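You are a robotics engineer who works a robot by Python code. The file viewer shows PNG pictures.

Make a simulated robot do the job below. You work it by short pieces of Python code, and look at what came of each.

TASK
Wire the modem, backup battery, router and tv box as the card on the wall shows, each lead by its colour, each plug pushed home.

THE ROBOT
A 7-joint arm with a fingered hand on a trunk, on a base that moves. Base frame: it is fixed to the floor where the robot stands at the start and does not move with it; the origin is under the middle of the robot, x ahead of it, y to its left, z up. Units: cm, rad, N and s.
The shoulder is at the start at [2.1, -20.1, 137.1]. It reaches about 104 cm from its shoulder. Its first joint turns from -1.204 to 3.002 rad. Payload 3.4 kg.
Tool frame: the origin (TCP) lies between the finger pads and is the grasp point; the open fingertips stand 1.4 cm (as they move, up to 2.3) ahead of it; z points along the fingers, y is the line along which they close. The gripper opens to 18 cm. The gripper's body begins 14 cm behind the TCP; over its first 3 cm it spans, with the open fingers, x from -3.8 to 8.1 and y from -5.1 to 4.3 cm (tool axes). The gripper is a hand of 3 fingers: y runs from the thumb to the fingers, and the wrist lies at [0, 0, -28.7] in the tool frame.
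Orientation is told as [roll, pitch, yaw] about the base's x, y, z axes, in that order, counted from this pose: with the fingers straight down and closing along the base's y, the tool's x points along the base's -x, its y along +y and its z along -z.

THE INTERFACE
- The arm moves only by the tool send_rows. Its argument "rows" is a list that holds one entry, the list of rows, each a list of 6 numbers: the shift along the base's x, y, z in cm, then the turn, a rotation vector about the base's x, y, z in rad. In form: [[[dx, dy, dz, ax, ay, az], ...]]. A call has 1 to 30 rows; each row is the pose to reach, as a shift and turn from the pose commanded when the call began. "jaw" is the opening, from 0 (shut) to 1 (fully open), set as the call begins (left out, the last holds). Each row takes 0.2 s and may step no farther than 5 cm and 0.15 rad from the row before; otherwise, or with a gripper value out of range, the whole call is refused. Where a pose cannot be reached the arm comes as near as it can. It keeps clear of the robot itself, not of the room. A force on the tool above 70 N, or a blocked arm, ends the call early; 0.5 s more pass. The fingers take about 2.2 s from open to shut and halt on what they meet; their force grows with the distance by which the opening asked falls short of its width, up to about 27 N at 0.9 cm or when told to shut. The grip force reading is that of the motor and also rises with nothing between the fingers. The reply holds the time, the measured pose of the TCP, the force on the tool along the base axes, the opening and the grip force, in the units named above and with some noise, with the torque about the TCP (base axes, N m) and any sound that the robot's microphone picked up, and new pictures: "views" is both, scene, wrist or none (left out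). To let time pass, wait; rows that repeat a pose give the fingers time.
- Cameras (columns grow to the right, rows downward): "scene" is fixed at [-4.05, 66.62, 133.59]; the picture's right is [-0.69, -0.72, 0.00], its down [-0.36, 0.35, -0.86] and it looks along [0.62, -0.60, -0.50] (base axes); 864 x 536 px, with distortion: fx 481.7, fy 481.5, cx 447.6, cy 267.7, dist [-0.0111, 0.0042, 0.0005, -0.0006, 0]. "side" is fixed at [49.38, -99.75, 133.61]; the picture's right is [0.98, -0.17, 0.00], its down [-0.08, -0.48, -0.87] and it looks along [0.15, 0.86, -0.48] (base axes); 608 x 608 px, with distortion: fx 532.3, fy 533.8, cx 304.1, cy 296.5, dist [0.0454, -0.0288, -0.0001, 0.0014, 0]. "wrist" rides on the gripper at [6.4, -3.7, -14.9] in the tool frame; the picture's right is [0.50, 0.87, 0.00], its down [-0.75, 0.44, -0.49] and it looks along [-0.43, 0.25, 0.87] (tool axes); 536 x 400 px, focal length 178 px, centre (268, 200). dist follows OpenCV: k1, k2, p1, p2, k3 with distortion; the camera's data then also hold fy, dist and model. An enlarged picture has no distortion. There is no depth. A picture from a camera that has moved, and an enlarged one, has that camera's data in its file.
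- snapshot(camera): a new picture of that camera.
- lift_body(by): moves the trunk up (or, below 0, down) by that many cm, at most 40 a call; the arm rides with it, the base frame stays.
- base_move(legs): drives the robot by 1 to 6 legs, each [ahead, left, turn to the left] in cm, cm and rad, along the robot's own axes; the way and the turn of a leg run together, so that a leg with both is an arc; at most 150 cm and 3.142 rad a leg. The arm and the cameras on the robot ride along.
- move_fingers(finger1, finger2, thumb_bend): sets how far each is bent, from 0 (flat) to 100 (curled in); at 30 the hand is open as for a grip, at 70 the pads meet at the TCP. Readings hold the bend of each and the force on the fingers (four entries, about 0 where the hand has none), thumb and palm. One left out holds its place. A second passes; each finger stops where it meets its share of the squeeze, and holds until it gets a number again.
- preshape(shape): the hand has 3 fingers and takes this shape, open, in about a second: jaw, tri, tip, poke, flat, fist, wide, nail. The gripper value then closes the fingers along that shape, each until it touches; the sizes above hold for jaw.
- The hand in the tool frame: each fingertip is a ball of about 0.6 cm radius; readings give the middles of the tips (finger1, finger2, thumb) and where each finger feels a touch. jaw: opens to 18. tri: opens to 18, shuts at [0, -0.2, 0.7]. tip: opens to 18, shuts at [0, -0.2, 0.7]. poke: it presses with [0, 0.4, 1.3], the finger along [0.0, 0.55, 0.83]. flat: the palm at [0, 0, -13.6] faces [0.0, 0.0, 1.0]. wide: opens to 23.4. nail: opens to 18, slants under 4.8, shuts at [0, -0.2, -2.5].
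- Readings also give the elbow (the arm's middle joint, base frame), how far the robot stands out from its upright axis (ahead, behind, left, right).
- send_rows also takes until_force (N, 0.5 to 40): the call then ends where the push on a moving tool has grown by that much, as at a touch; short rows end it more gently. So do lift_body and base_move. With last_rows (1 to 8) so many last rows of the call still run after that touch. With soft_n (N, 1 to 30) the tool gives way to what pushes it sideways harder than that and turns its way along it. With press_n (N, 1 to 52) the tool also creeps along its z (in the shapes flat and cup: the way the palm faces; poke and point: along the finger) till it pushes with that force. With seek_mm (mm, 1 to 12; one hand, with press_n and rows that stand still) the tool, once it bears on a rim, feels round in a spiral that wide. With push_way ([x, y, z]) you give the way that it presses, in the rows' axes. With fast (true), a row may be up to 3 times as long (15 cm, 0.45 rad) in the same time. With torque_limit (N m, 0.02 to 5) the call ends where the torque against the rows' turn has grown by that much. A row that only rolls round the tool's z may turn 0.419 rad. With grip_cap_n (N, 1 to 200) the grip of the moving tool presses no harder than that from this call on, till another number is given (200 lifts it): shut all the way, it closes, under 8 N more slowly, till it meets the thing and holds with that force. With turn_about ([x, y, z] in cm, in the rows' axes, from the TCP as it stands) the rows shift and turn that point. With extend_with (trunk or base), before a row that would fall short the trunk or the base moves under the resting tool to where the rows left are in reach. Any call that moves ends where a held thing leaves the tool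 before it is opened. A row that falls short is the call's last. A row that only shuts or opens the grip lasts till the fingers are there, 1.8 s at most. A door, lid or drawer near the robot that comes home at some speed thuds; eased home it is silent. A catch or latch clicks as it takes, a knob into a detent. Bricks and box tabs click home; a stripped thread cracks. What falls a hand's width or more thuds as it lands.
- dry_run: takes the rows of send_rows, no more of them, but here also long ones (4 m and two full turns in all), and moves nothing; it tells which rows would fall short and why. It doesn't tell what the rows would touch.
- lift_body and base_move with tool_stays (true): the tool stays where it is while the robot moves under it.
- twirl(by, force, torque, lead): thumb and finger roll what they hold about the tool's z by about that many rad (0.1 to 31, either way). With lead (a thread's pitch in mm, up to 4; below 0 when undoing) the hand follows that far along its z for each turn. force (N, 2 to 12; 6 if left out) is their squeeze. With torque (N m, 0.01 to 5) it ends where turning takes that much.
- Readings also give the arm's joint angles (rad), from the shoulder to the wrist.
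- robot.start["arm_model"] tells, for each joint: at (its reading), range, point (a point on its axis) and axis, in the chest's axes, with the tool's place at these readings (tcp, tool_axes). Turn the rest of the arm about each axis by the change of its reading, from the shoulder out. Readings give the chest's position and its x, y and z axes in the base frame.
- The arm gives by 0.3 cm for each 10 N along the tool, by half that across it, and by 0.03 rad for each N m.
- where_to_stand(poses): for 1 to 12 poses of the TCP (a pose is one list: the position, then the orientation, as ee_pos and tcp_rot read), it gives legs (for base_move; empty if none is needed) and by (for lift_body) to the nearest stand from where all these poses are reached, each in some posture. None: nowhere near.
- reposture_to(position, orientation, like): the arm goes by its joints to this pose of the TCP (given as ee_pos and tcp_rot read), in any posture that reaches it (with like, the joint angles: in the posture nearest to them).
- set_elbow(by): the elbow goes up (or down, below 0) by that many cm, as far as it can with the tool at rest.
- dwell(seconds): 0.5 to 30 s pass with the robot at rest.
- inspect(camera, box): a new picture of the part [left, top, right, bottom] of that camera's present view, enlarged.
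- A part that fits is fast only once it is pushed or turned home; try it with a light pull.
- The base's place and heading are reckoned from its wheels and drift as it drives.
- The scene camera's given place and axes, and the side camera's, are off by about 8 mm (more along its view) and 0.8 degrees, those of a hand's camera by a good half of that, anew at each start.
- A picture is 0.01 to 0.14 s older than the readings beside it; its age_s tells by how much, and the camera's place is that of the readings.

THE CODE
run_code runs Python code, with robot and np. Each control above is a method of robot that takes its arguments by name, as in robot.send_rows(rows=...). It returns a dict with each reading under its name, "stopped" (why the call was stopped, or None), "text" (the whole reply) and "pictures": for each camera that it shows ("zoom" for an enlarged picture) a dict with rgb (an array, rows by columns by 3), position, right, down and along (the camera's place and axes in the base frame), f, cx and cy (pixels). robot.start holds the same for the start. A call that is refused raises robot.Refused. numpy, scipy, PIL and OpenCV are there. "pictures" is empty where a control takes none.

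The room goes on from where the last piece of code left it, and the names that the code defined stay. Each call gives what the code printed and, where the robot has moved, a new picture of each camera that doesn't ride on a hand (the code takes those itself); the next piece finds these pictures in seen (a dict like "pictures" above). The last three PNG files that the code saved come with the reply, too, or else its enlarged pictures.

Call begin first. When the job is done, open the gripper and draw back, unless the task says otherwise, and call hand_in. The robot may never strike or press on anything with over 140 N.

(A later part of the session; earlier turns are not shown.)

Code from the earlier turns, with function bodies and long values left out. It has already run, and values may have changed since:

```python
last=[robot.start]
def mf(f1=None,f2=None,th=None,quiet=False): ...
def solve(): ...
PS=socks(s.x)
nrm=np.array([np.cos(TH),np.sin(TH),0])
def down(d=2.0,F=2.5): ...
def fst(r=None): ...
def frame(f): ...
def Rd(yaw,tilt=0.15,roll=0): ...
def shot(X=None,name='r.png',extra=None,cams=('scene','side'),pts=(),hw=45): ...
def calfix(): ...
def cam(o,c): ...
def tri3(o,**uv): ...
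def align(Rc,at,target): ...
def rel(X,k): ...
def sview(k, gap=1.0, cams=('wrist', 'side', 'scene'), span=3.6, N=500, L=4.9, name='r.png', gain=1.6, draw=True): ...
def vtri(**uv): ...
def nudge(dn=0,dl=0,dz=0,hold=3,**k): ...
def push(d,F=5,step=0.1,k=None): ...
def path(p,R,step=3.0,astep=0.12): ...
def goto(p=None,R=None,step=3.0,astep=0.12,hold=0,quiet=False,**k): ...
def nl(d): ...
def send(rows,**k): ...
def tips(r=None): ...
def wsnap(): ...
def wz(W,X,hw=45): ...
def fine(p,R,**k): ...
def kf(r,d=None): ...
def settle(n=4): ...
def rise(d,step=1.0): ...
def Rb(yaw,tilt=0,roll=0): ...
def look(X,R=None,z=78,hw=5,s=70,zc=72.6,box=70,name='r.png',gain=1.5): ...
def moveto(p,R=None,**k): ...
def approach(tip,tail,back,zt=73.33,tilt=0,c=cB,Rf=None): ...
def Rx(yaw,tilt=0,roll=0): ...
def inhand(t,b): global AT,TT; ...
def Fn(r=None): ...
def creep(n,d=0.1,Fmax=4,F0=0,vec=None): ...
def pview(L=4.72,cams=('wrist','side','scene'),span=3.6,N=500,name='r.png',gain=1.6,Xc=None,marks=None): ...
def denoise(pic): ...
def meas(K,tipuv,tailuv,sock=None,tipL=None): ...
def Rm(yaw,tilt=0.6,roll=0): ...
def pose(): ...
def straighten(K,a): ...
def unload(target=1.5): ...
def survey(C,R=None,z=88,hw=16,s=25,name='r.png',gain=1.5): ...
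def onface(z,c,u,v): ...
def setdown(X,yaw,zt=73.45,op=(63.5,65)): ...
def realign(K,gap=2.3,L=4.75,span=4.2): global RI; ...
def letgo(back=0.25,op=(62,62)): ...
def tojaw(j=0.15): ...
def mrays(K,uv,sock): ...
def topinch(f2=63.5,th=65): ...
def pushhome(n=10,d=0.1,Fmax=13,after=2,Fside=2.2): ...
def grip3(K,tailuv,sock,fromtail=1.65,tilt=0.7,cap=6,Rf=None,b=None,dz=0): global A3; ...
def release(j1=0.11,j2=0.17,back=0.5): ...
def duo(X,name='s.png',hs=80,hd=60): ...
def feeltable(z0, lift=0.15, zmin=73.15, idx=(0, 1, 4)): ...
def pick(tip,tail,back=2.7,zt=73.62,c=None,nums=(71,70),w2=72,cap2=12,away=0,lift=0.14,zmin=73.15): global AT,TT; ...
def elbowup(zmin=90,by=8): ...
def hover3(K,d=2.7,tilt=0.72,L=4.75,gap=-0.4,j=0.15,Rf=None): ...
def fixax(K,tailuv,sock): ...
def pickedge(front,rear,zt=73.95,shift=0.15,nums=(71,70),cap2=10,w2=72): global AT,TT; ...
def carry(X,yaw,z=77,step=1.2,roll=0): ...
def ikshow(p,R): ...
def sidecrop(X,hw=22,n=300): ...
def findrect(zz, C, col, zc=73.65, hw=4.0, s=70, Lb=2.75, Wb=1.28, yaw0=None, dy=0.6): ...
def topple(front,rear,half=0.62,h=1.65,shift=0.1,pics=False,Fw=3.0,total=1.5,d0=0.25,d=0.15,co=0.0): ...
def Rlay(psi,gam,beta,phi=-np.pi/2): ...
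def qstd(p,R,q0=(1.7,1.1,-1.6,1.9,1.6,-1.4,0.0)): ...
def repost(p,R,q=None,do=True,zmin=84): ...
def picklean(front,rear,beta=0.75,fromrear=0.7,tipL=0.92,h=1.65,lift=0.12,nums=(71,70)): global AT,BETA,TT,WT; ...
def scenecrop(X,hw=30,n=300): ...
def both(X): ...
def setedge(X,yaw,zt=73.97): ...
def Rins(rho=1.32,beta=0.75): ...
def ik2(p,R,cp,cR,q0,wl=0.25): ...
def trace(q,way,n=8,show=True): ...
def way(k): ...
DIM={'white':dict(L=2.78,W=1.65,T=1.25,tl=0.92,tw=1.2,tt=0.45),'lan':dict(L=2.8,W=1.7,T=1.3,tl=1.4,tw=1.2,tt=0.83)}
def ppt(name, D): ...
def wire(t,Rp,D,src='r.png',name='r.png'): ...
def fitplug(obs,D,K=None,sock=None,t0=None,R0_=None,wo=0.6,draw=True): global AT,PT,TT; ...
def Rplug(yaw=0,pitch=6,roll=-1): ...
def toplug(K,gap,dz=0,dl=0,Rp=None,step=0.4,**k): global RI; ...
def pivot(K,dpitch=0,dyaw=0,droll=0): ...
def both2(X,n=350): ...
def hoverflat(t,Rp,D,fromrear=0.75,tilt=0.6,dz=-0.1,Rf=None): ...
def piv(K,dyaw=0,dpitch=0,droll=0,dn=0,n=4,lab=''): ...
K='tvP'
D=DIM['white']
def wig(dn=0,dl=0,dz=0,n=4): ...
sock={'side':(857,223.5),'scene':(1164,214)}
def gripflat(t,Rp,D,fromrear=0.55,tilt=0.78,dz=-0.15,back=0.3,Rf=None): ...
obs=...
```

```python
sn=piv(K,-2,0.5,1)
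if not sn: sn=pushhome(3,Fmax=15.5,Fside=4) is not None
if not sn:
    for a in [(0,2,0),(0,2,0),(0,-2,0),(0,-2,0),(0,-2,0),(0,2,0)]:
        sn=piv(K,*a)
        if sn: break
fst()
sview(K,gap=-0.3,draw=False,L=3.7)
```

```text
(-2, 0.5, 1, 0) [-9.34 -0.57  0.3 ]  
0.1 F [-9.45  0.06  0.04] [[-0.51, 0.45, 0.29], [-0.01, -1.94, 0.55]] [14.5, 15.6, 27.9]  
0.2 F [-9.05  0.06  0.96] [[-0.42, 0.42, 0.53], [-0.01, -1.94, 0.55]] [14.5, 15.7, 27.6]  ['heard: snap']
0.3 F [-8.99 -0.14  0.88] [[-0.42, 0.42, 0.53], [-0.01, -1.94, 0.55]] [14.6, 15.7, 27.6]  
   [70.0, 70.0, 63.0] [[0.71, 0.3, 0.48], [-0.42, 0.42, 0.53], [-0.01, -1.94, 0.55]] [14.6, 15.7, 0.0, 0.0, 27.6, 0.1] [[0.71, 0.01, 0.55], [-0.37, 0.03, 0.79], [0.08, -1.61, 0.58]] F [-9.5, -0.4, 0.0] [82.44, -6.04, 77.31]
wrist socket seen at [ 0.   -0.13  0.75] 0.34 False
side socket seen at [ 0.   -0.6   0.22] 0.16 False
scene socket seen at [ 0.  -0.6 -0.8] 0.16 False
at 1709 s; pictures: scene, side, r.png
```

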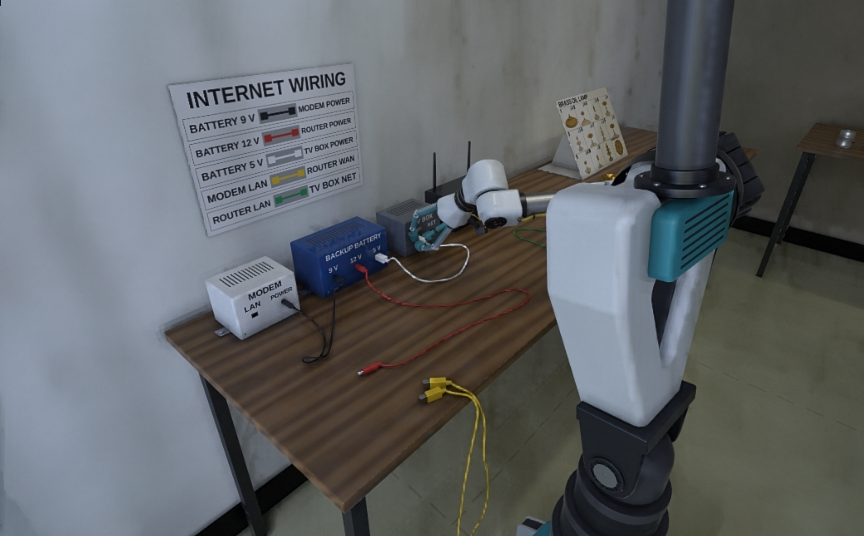

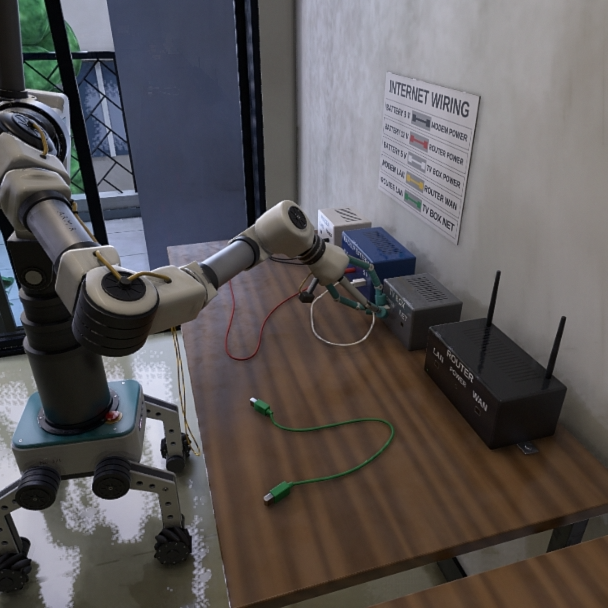

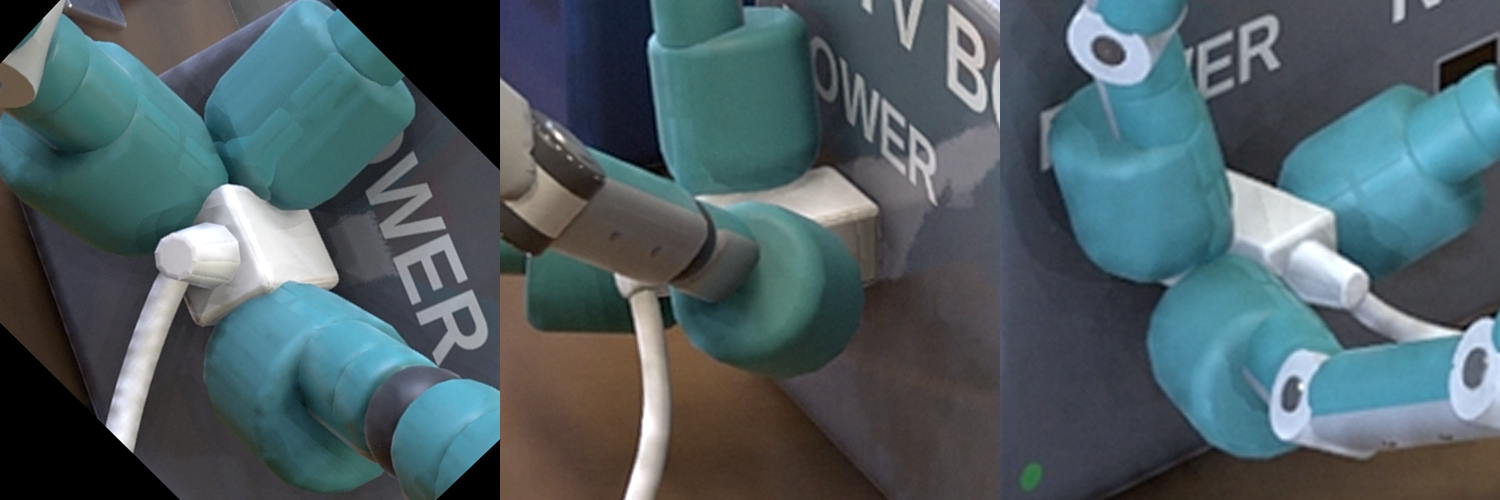

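```python
pushhome(5,Fmax=12.5,Fside=4)
unload(0.5)
release(j1=0.15,j2=0.2,back=0.5)
sview(K,draw=False,gap=0,L=3.7)
```

```text
0.1 F [-12.11   0.37   0.93] [[-0.43, 0.42, 0.39], [-0.01, -1.94, 0.55]] [14.9, 15.7, 27.9]  
0.2 F [-12.69   0.44   1.  ] [[-0.43, 0.42, 0.39], [-0.01, -1.94, 0.55]] [14.9, 15.7, 27.9]  
backed 0.9 [ 3.9  -0.72 -0.12] None
   [69.0, 69.0, 62.0] [[0.88, 0.5, 0.55], [-0.77, 0.6, 0.43], [0.0, -2.19, 0.64]] [0.5, 0.2, 0.0, 0.0, 0.2, 0.0] [[0.84, -0.11, 0.47], None, None] F [-0.4, 0.0, -0.3] [82.26, -5.97, 77.22]
t 1720.3 p [81.68, -6.03, 77.33] e [0.09, -0.783, 0.001] F [0.0, 0.4, -1.0] w 2.59 gf 0.1 ff [0.1, 0.0, 0.0, 0.1, 0.1, 0.0] stop None
   [63.0, 62.0, 62.0] [[2.02, 1.21, 0.71], [-1.97, 1.23, 0.67], [0.01, -2.48, 0.67]] [0.0, 0.0, 0.0, 0.1, 0.1, 0.0] None F [-0.1, -0.3, 0.7] [81.68, -6.03, 77.34]
t 1722.7 p [81.4, -6.14, 80.15] e [0.09, -0.783, 0.001] F [-0.2, 0.0, -0.1] w 3.68 gf 0.1 ff [0.0, 0.1, 0.1, 0.0, 0.0, 0.1] stop None
t 1724.0 p [77.3, -6.37, 84.23] e [0.09, -0.783, 0.001] F [0.0, 0.1, -0.3] w 3.68 gf 0.0 ff [0.0, 0.1, 0.1, 0.0, 0.0, 0.0] stop None
wrist socket seen at [-0.   -0.14  0.58] 0.3 False
side socket seen at [-0.    0.33  0.8 ] 0.24 False
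scene socket seen at [-0.   -0.02  0.8 ] 0.23 False
at 1724 s; pictures: scene, side, r.png
```

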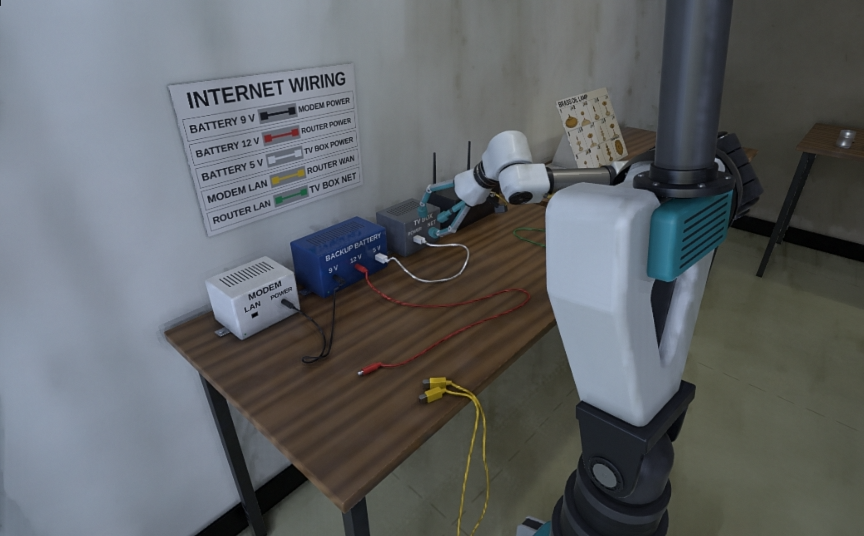

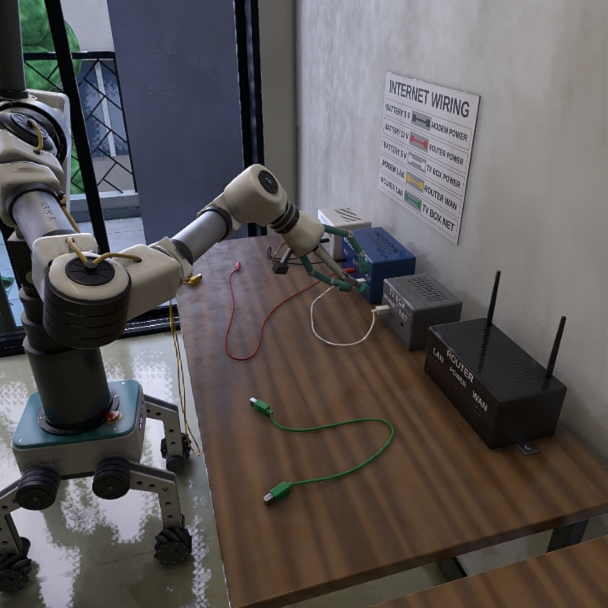

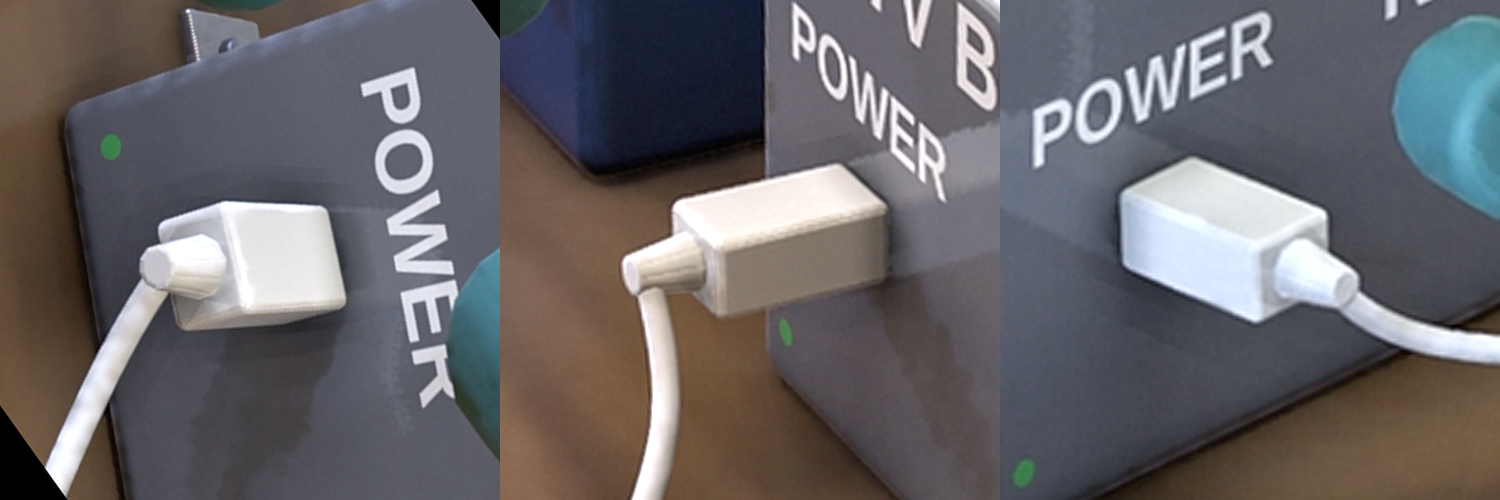

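```python
moveto(np.array([66,-14,92.]),Rb(0.4))
print(last[0]['joint angles'],last[0]['elbow'])
topinch()
survey([67,-27],R=Rb(0.4),z=97,hw=24,s=19)
```

```text
t 1730.0 p [66.2, -13.9, 91.99] e [0.0, -0.004, -2.252] F [0.5, -0.4, 0.6] w 3.68 gf 0.0 ff [0.1, 0.1, 0.0, 0.0, 0.0, 0.1] stop None
[1.789, 1.112, -1.384, 2.018, 1.696, -1.784, 1.597] [36.89, -34.77, 113.33]
   [100.0, 100.0, 70.0] [[-2.59, -1.25, -18.67], [3.83, -3.11, -8.4], [0.08, 5.77, -1.17]] [0.1, 0.0, 0.0, 0.0, 0.1, 0.0] None F [0.0, 0.4, -0.3] [66.2, -13.91, 92.0]
   [100.0, 63.0, 65.0] [[-2.39, -1.25, -18.69], [-1.82, 1.07, 0.71], [0.0, -1.78, 0.73]] [0.0, 0.0, 0.0, 0.0, 0.0, 0.1] None F [-0.3, 0.4, -0.3] [66.2, -13.9, 91.99]
t 1744.1 p [66.72, -31.11, 97.14] e [-0.005, -0.002, -2.253] F [-0.1, 0.5, 0.5] w 18.14 gf 0.0 ff [0.0, 0.0, 0.0, 0.0, 0.0, 0.0] stop None
at 1744 s; pictures: scene, side, r.png
```

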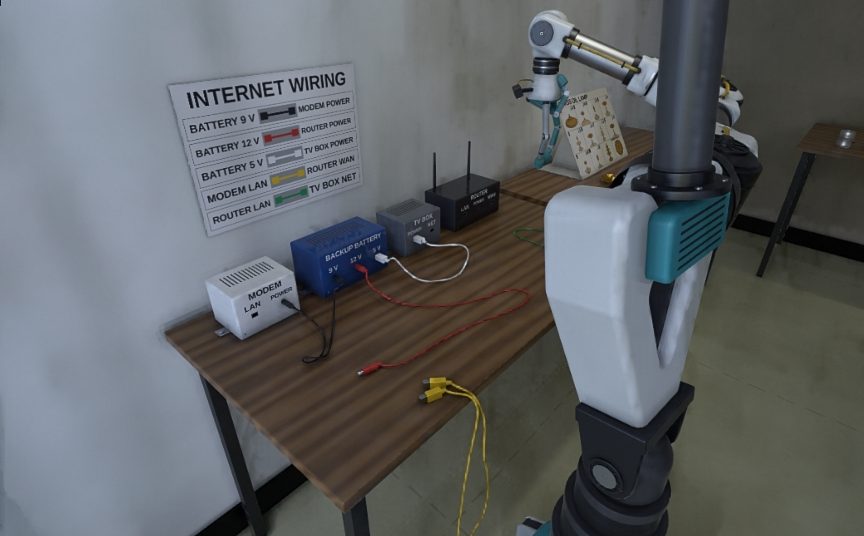

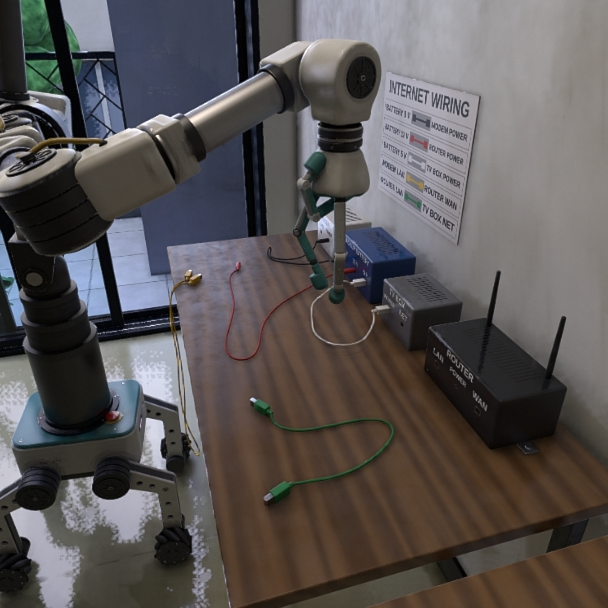

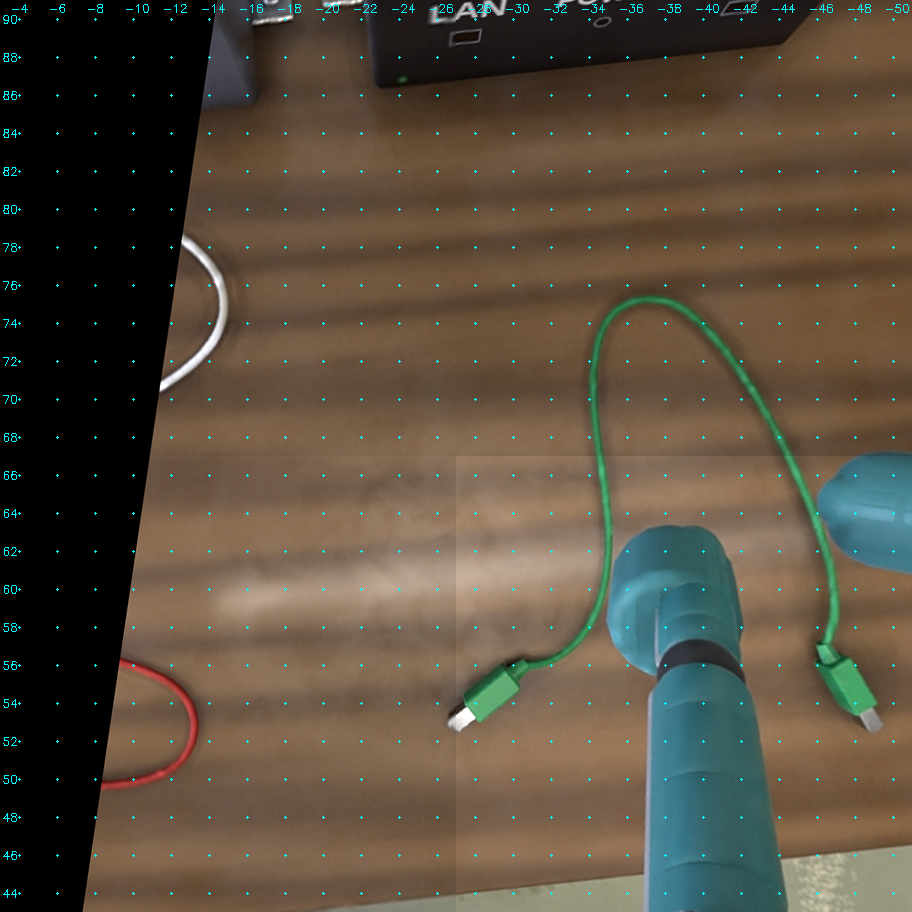

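```python
moveto(np.array([58,-27,88.]),Rb(2.3));print(last[0]['joint angles'],last[0]['elbow'])
zz,C,im=look([54.5,-28.8],Rb(2.3),z=79,zc=73.7,hw=5,s=80)
fr,re_=findrect(zz,C,'green',zc=73.7,hw=4,yaw0=2.3);print(fr,re_,last[0]['joint angles'],last[0]['elbow'])
```

```text
t 1747.9 p [58.21, -26.97, 87.91] e [0.003, 0.008, -0.352] F [0.2, -0.3, -0.3] w 18.14 gf 0.0 ff [0.0, 0.0, 0.0, 0.1, 0.0, 0.0] stop None
[1.646, 1.473, -1.337, 2.114, 1.646, -1.712, -0.578] [24.38, -39.48, 112.15]
t 1752.2 p [60.39, -27.77, 79.06] e [0.001, 0.0, -0.352] F [-0.2, 0.8, 0.8] w 18.14 gf 0.1 ff [0.0, 0.0, 0.0, 0.1, 0.0, 0.0] stop None
body [ 54.9 -28.8] len 3.03 wid 1.35 yaw 2.249
[ 53.95 -27.62] [ 55.85 -29.98] [1.485, 1.435, -1.412, 2.046, 1.501, -1.517, -0.613] [25.19, -39.6, 110.08]
at 1752 s; pictures: scene, side, r.png
```

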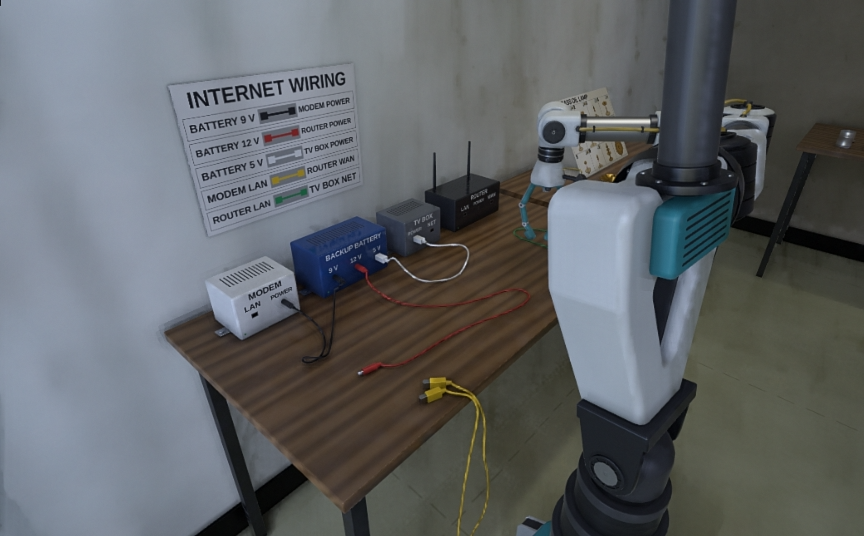

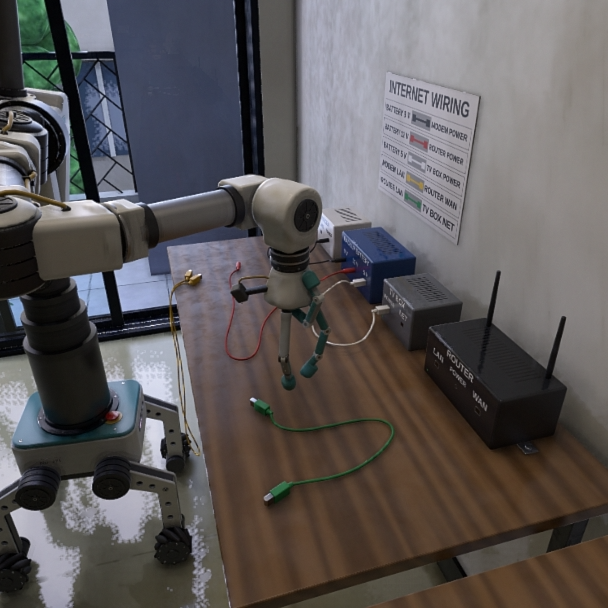

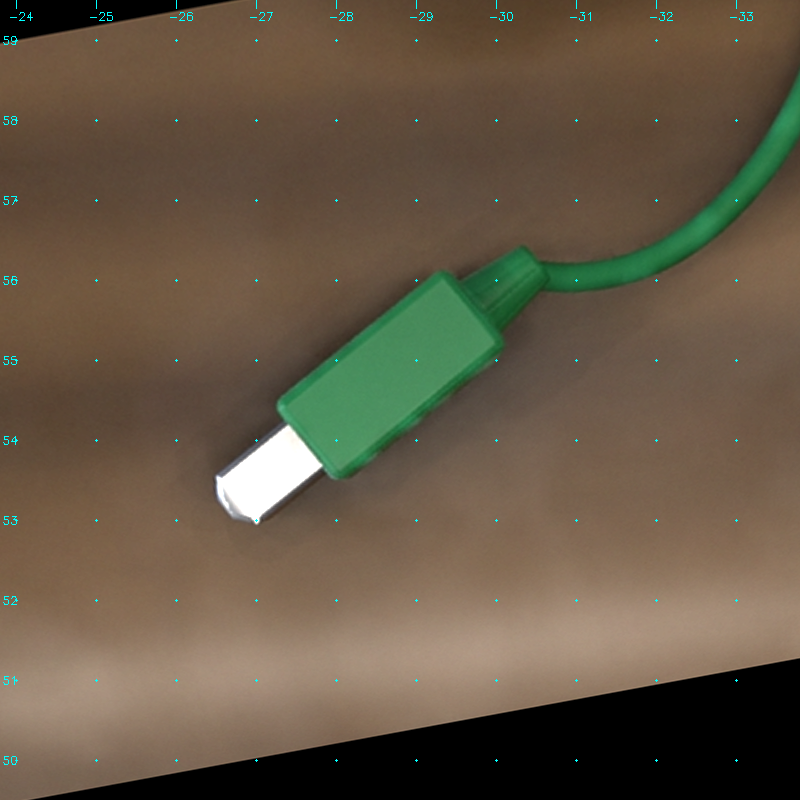

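```python
a=(fr-re_)/np.linalg.norm(fr-re_);re_=fr-2.75*a
pickedge(fr,re_,zt=73.98)
carry([54.8,-28.5],2.25,76.0)
carry([55,-21],1.8,76.0)
carry([60,-19],1.3,76.0)
setedge([65,-19.5],1.0,zt=74.02)
zz,C,im=look([65,-19.5],Rb(1.0),z=79,zc=73.7,hw=5,s=80)
fr,re_=findrect(zz,C,'green',zc=73.7,hw=4,yaw0=1.0);print(fr,re_,last[0]['joint angles'],last[0]['elbow'])
```

```text
t 1757.1 p [54.67, -28.46, 73.89] e [-0.001, -0.004, -0.407] F [-0.5, 0.0, 0.6] w 18.14 gf 0.1 ff [0.0, 0.0, 0.0, 0.0, 0.1, 0.0] stop None
   [100.0, 63.0, 65.0] [[-2.39, -1.25, -18.69], [-1.82, 1.07, 0.71], [0.0, -1.78, 0.73]] [0.0, 0.0, 0.0, 0.0, 0.1, 0.0] None F [-0.5, 0.0, 0.6] [54.67, -28.46, 73.89]
   [100.0, 65.0, 70.0] [[-2.39, -1.25, -18.69], [-1.23, 1.01, 0.79], [-0.07, -0.85, 0.82]] [0.0, 3.1, 0.0, 0.0, 3.4, 0.1] [None, [-1.16, 0.58, 0.83], [-0.2, -0.38, 0.81]] F [-0.6, 0.6, 0.8] [54.66, -28.45, 73.9]
t 1760.9 p [54.67, -28.48, 74.84] e [-0.001, -0.004, -0.407] F [-0.3, -0.2, -0.8] w 18.18 gf 3.4 ff [0.1, 3.1, 0.1, 0.1, 3.0, 0.1] stop None
   [100.0, 65.0, 70.0] [[-2.39, -1.25, -18.69], [-1.23, 1.01, 0.79], [-0.07, -0.85, 0.82]] [0.1, 3.1, 0.1, 0.1, 3.0, 0.1] [None, [-1.06, 0.57, 0.82], [-0.17, -0.42, 0.81]] F [-0.3, -0.2, -0.8] [54.67, -28.48, 74.84]
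   [100.0, 66.0, 69.0] [[-2.39, -1.25, -18.69], [-1.17, 0.78, 0.7], [0.0, -1.01, 0.76]] [0.1, 4.3, 0.0, 0.1, 4.2, 0.0] [None, [-1.02, 0.5, 0.82], [-0.19, -0.63, 0.84]] F [-0.8, 0.8, 0.6] [54.66, -28.49, 74.86]
t 1763.5 p [54.66, -28.13, 76.53] e [0.0, -0.003, -0.396] F [-0.6, -0.5, -0.3] w 18.22 gf 4.4 ff [0.1, 4.3, 0.0, 0.1, 4.2, 0.0] stop None
   [100.0, 66.0, 70.0] [[-2.39, -1.25, -18.69], [-1.17, 0.78, 0.7], [0.0, -1.01, 0.76]] [0.1, 4.3, 0.0, 0.1, 4.2, 0.0] [None, [-1.06, 0.42, 0.79], [-0.21, -0.6, 0.79]] F [-0.6, -0.5, -0.3] [54.66, -28.13, 76.53]
t 1765.4 p [54.86, -20.45, 76.75] e [-0.002, 0.001, -0.858] F [0.0, 0.1, -0.4] w 18.22 gf 4.2 ff [0.0, 4.3, 0.0, 0.0, 4.2, 0.1] stop None
   [100.0, 66.0, 70.0] [[-2.39, -1.25, -18.69], [-1.17, 0.78, 0.7], [0.0, -1.01, 0.76]] [0.0, 4.3, 0.0, 0.0, 4.2, 0.1] [None, [-1.02, 0.55, 0.84], [-0.22, -0.57, 0.81]] F [0.0, 0.1, -0.4] [54.86, -20.45, 76.75]
t 1767.0 p [60.11, -18.49, 76.76] e [0.003, 0.006, -1.345] F [0.2, 0.2, -0.1] w 18.22 gf 4.2 ff [0.0, 4.3, 0.1, 0.0, 4.2, 0.0] stop None
   [100.0, 66.0, 70.0] [[-2.39, -1.25, -18.69], [-1.17, 0.78, 0.7], [0.0, -1.01, 0.76]] [0.0, 4.3, 0.1, 0.0, 4.2, 0.0] [None, [-1.01, 0.52, 0.85], [-0.19, -0.61, 0.76]] F [0.2, 0.2, -0.1] [60.11, -18.49, 76.76]
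t 1768.7 p [65.47, -18.62, 76.62] e [-0.001, -0.002, -1.654] F [-0.2, -0.2, -0.3] w 18.22 gf 4.3 ff [0.0, 4.3, 0.1, 0.0, 4.4, 0.1] stop None
   [100.0, 66.0, 70.0] [[-2.39, -1.25, -18.69], [-1.17, 0.78, 0.7], [0.0, -1.01, 0.76]] [0.0, 4.3, 0.1, 0.0, 4.4, 0.1] [None, [-0.97, 0.58, 0.82], [-0.2, -0.65, 0.75]] F [-0.2, -0.2, -0.3] [65.47, -18.62, 76.62]
t 1770.6 p [65.27, -18.7, 74.03] e [-0.003, -0.002, -1.654] F [0.7, -0.4, 0.2] w 18.22 gf 4.2 ff [0.0, 4.2, 0.0, 0.1, 4.4, 0.1] stop None
   [100.0, 63.0, 64.0] [[-2.39, -1.25, -18.69], [-1.87, 1.08, 0.8], [-0.02, -1.81, 0.77]] [0.0, 0.0, 0.0, 0.0, 0.1, 0.1] None F [-0.1, -0.9, 0.0] [65.27, -18.69, 74.02]
t 1777.1 p [67.68, -24.59, 78.94] e [-0.003, -0.001, -1.644] F [-0.8, -0.9, -0.4] w 18.08 gf 0.1 ff [0.1, 0.0, 0.0, 0.0, 0.1, 0.1] stop None
body [ 65.05 -19.42] len 3.02 wid 1.33 yaw 1.011
[ 65.85 -18.14] [ 64.25 -20.7 ] [1.496, 1.222, -1.396, 1.855, 1.48, -1.56, 0.698] [32.95, -36.62, 109.18]
at 1777 s; pictures: scene, side, r.png
```

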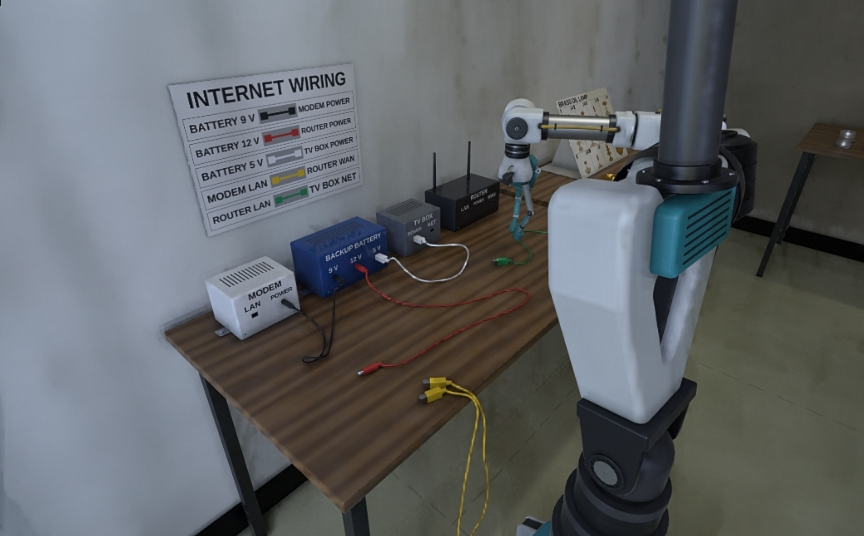

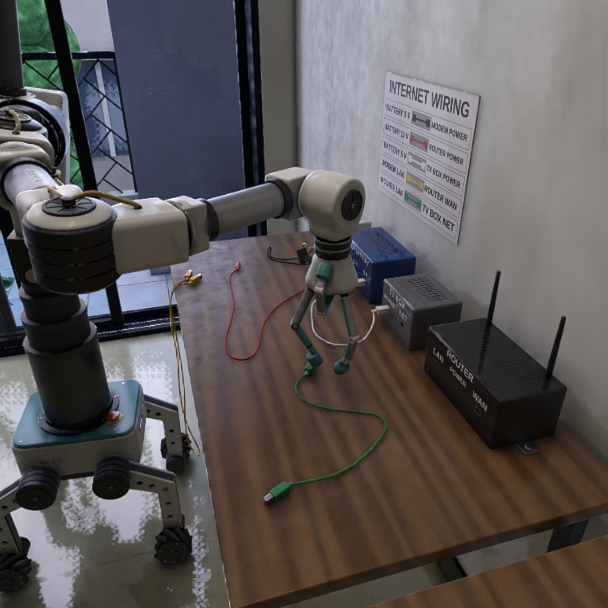

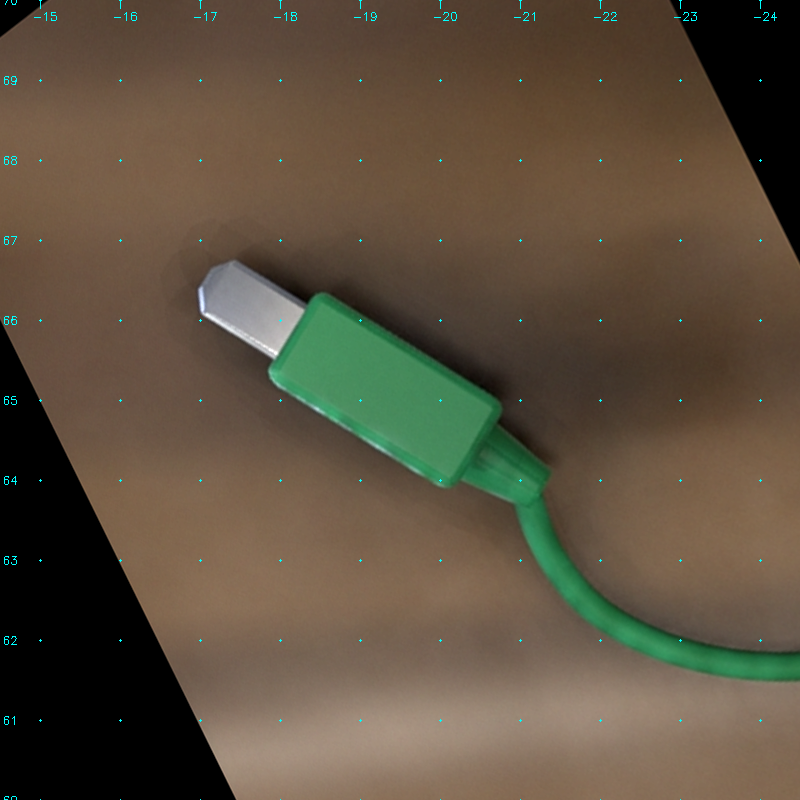

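```python
a=(fr-re_)/np.linalg.norm(fr-re_);re_=fr-2.75*a
K='tvN';D=DIM['lan']
picklean(fr,re_,beta=0.8,fromrear=0.9,tipL=1.4,h=1.7)
rise(5);print(last[0]['joint angles'],last[0]['elbow'])
moveto(np.array([72,-17,82.]),Rb(0.9,0.8),step=1.5,astep=0.09)
ikshow(PS[K]-3*nrm,Rins(1.35,0.8))
moveto(PS[K]-7*nrm+[0,0,5],Rins(1.35,0.8),step=1.5,astep=0.09);print(last[0]['joint angles'],last[0]['elbow']);fst()
pview(L=5.2)
```

```text
t 1779.3 p [64.9, -19.63, 79.44] e [0.451, 0.684, -1.479] F [0.0, 0.8, -0.6] w 18.08 gf 0.1 ff [0.1, 0.1, 0.0, 0.0, 0.0, 0.1] stop None
t 1782.1 p [64.95, -19.58, 75.45] e [0.45, 0.684, -1.479] F [1.0, 0.0, 0.4] w 18.08 gf 0.0 ff [0.1, 0.0, 0.1, 0.0, 0.0, 0.0] stop None
t 1783.3 p [64.96, -19.53, 74.38] e [0.458, 0.691, -1.473] F [-0.3, 0.2, 0.2] w 18.08 gf 0.1 ff [0.0, 0.0, 0.0, 0.1, 0.1, 0.0] stop None
  table felt at 73.97 2.3 [None, [-1.96, 0.77, 1.41], None]
pinch height 1.2472491315970444
   [100.0, 63.0, 71.0] [[-2.39, -1.25, -18.69], [-1.72, 1.05, 0.93], [-0.03, -0.46, 0.6]] [0.0, 1.8, 0.1, 0.0, 1.5, 0.1] [None, [-1.5, 0.77, 0.93], [-0.32, -0.08, 0.83]] F [0.4, 0.6, -0.4] [64.85, -19.37, 74.07]
t 1792.7 p [64.91, -19.48, 75.08] e [0.461, 0.691, -1.472] F [0.3, 0.0, -0.2] w 18.19 gf 0.4 ff [0.0, 0.6, 0.0, 0.0, 0.6, 0.0] stop None
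   [100.0, 64.0, 70.0] [[-2.39, -1.25, -18.69], [-1.61, 1.11, 0.86], [0.0, -0.73, 0.82]] [0.0, 0.6, 0.0, 0.0, 0.6, 0.0] [None, [-1.33, 0.68, 0.91], [-0.38, -0.28, 0.89]] F [0.3, 0.0, -0.2] [64.91, -19.48, 75.08]
Traceback (most recent call last):
  File "code213", line 3, in <module>
    picklean(fr,re_,beta=0.8,fromrear=0.9,tipL=1.4,h=1.7)
    ~~~~~~~~^^^^^^^^^^^^^^^^^^^^^^^^^^^^^^^^^^^^^^^^^^^^^
  File "code135", line 11, in picklean
    assert last[0]['finger forces'][1]>0.8,'nothing held'
           ^^^^^^^^^^^^^^^^^^^^^^^^^^^^^^^
AssertionError: nothing held
at 1793 s; pictures: scene, side
```

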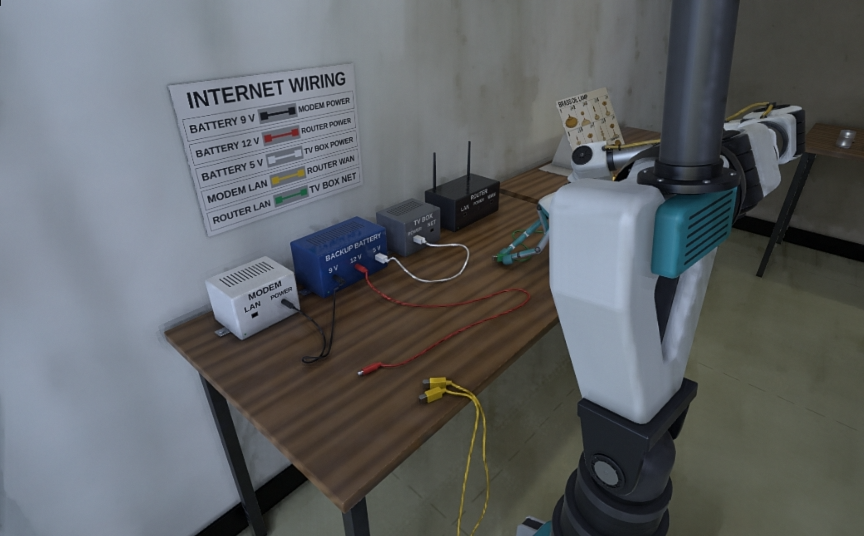

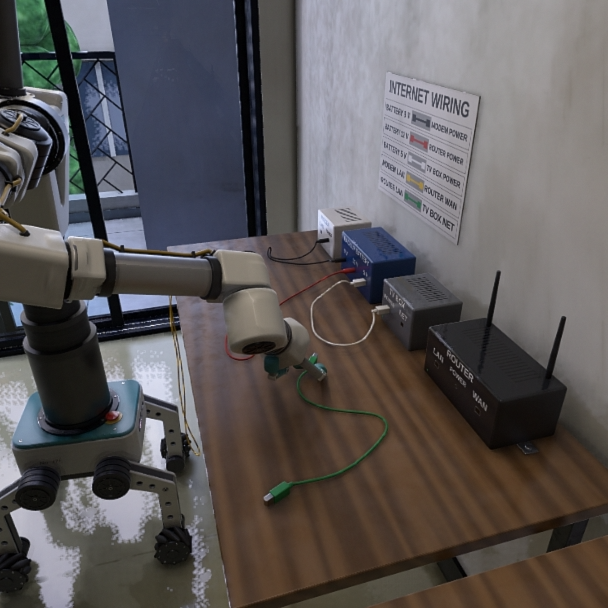

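```python
pview(L=5.2)
```

```text
at 1793 s; pictures: scene, side, r.png
```

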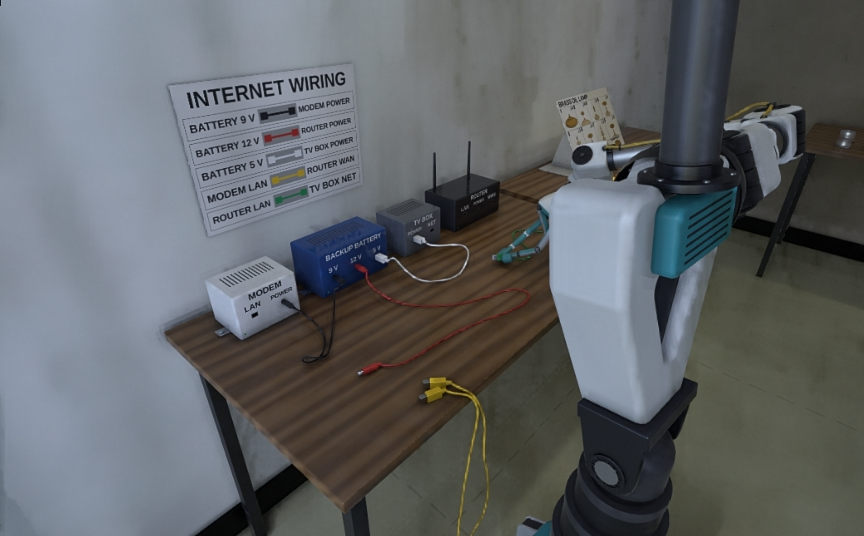

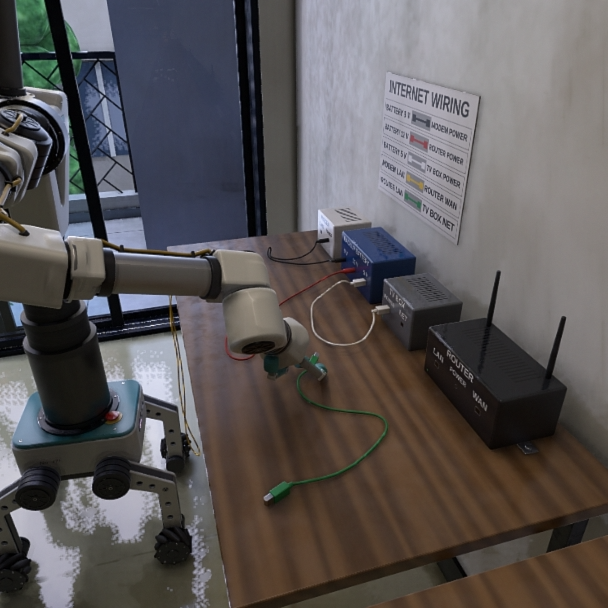

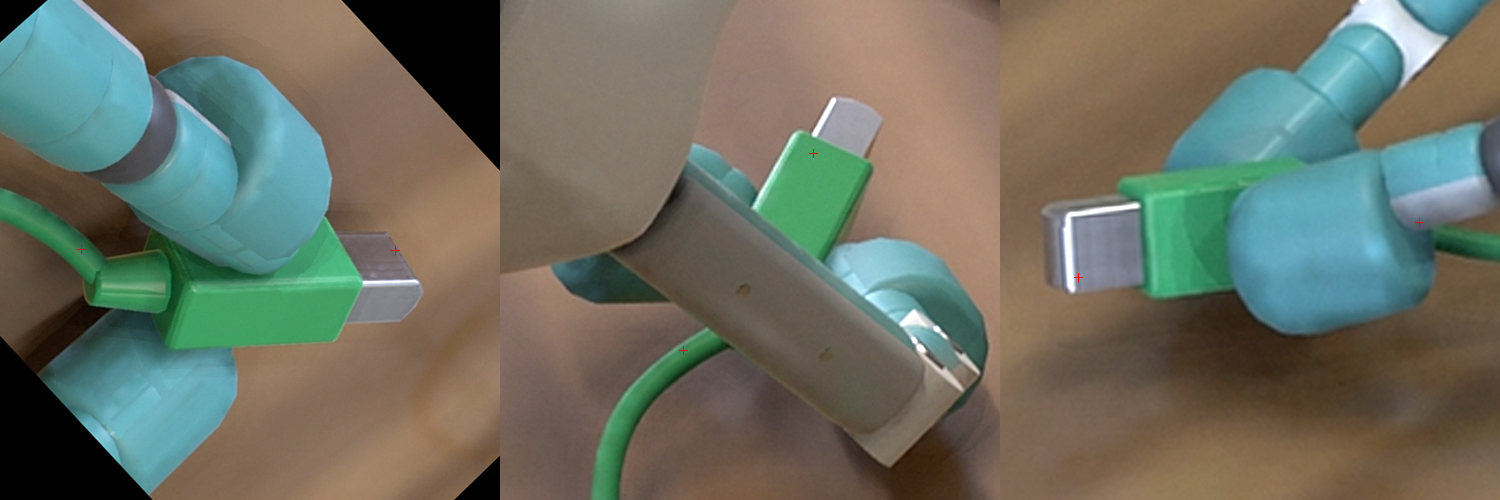

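```python
send([[0]*6]*2,grip_cap_n=10);mf(None,72,None,quiet=True);fst()
if last[0]['finger forces'][1]<4.5: mf(None,72,71,quiet=True);fst()
assert last[0]['finger forces'][1]>3
rise(5);print(last[0]['joint angles'],last[0]['elbow'])
moveto(np.array([72,-17,82.]),Rb(0.9,0.8),step=1.5,astep=0.09)
ikshow(PS[K]-3*nrm,Rins(1.35,0.8))
moveto(PS[K]-7*nrm+[0,0,5],Rins(1.35,0.8),step=1.5,astep=0.09);print(last[0]['joint angles'],last[0]['elbow']);fst()
pview(L=5.2)
```

```text
[100.0, 66.0, 69.0] [[-2.39, -1.25, -18.69], [-1.33, 0.74, 0.84], [-0.03, -0.88, 0.71]] [0.0, 3.3, 0.0, 0.0, 3.4, 0.0] [None, [-1.09, 0.34, 0.89], [-0.17, -0.64, 0.78]] F [-0.2, 0.3, -0.4] [64.76, -19.44, 75.07]
   [100.0, 65.0, 70.0] [[-2.39, -1.25, -18.69], [-1.37, 1.13, 1.0], [-0.03, -0.44, 0.72]] [0.0, 6.2, 0.1, 0.1, 6.2, 0.0] [None, [-1.24, 0.76, 0.88], [-0.19, -0.21, 0.8]] F [0.2, -0.3, -0.8] [64.76, -19.44, 75.07]
[1.25, 1.609, -1.316, 1.953, 2.168, -0.792, 0.082] [18.6, -40.07, 111.99]
t 1799.4 p [72.26, -17.01, 82.12] e [0.454, 0.683, -1.594] F [-0.5, -0.4, -0.3] w 18.13 gf 6.4 ff [0.1, 6.3, 0.0, 0.0, 6.1, 0.0] stop None
[ 0.73  1.04 -0.72  1.27  2.71 -0.8   0.8 ] 0.0 elbow [ 30.81 -33.6   95.55] wrist [ 64.29 -34.78  81.03]
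t 1803.7 p [78.62, -13.47, 81.59] e [-1.392, 0.642, 2.55] F [0.0, 0.1, 0.6] w 18.07 gf 6.3 ff [0.0, 6.5, 0.1, 0.0, 6.2, 0.1] stop None
[0.705, 1.239, -0.766, 1.508, 2.878, -0.695, 0.778] [26.85, -37.22, 100.55]
   [100.0, 64.0, 70.0] [[-2.39, -1.25, -18.69], [-1.37, 1.13, 1.0], [0.04, -0.41, 0.75]] [0.0, 6.5, 0.1, 0.0, 6.2, 0.1] [None, [-1.18, 0.76, 0.88], [-0.24, -0.08, 0.82]] F [0.0, 0.1, 0.6] [78.62, -13.47, 81.59]
at 1804 s; pictures: scene, side, r.png
```

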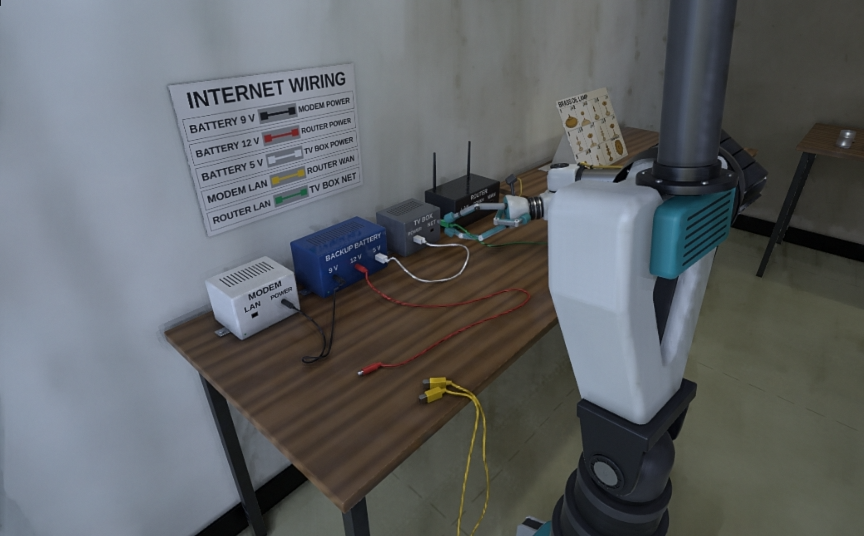

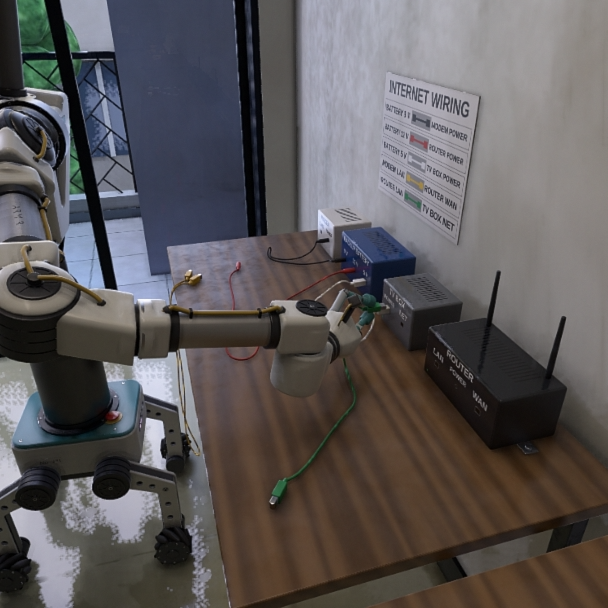

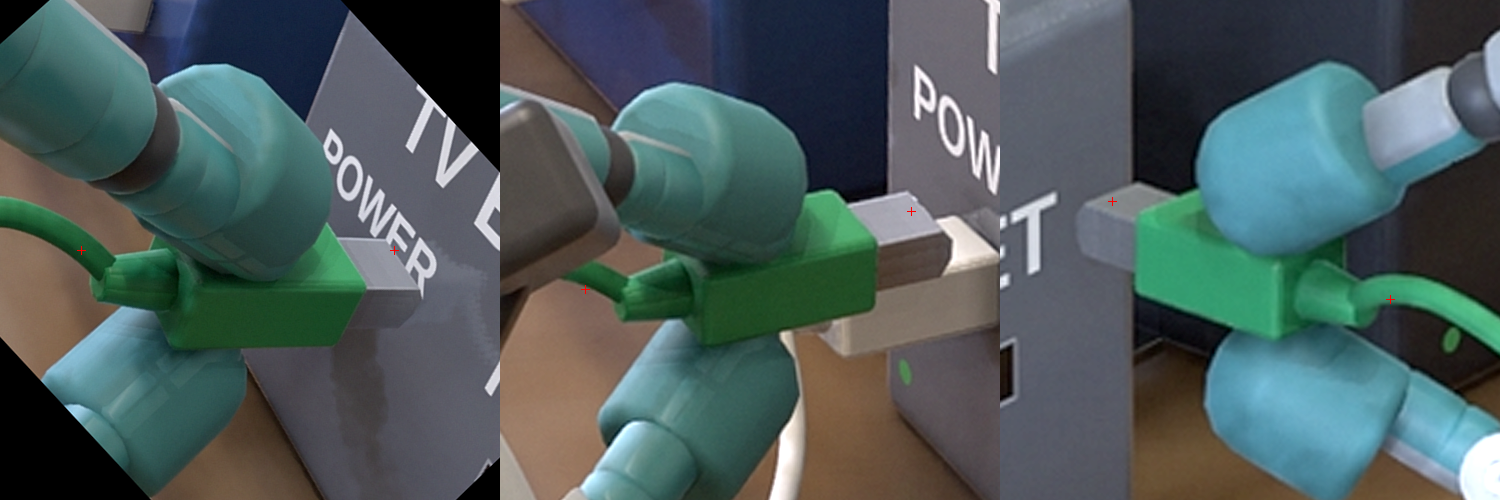

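```python
obs={'wrist':dict(frt=(365,285),frb=(336,346),rrb=(168,348),rrt=(195,288),flt=(326,221)),
'side':dict(frt=(876,236),frb=(876,309),rrb=(704,346),rrt=(707,272),flt=(834,189)),
'scene':dict(flt=(1136,215),flb=(1135,296),rlb=(1280,341),rlt=(1280,262))}
t,Rp=fitplug(obs,D,K)
toplug(K,2.0,dz=2.0,Rp=Rplug(0,6,-1),step=0.8);print(last[0]['joint angles'],last[0]['elbow'])
toplug(K,0.9,dz=0.3,Rp=Rplug(0,6,-1),step=0.3);settle(2);fst();print(last[0]['joint angles'],last[0]['elbow'])
duo(pose()[0]-8*pose()[1][:,2],hs=80,hd=80)
sview(K,gap=0.9,draw=False,L=4.0)
```

```text
tip [-3.37  1.13  4.14] yaw,pitch(down+),roll(left up+) [-0.81  0.88  1.73] rms 2.7 offs [-7.  7.  4. -6. -2. -2.]
in hand TT [1.19 1.34 3.47] a [0.61 0.35 0.71] n [ 0.62 -0.77 -0.15]
t 1805.6 p [80.29, -14.5, 79.92] e [-1.272, 0.6, 2.633] F [0.5, -0.2, -0.7] w 18.07 gf 6.4 ff [0.0, 6.3, 0.0, 0.1, 6.2, 0.0] stop None
[0.74, 1.194, -0.737, 1.478, 2.62, -0.724, 1.016] [27.9, -36.44, 99.89]
t 1807.4 p [81.37, -14.29, 78.13] e [-1.281, 0.601, 2.627] F [-0.7, -0.3, 0.3] w 18.07 gf 6.0 ff [0.0, 6.3, 0.1, 0.0, 6.3, 0.1] stop None
   [100.0, 64.0, 70.0] [[-2.39, -1.25, -18.69], [-1.37, 1.13, 1.0], [0.04, -0.41, 0.75]] [0.1, 6.3, 0.0, 0.1, 6.2, 0.0] [None, [-1.15, 0.8, 0.92], [-0.26, -0.12, 0.87]] F [-0.2, -1.2, -0.6] [81.29, -14.45, 78.15]
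[0.661, 1.1, -0.604, 1.417, 2.506, -0.775, 1.044] [29.05, -35.11, 96.98]
wrist socket seen at [-0.    0.   -0.26] 0.87 True
side socket seen at [-0.    0.01  0.  ] 0.88 True
scene socket seen at [-0.    0.04 -0.01] 0.82 True
at 1809 s; pictures: scene, side, w.png, s.png, r.png
```

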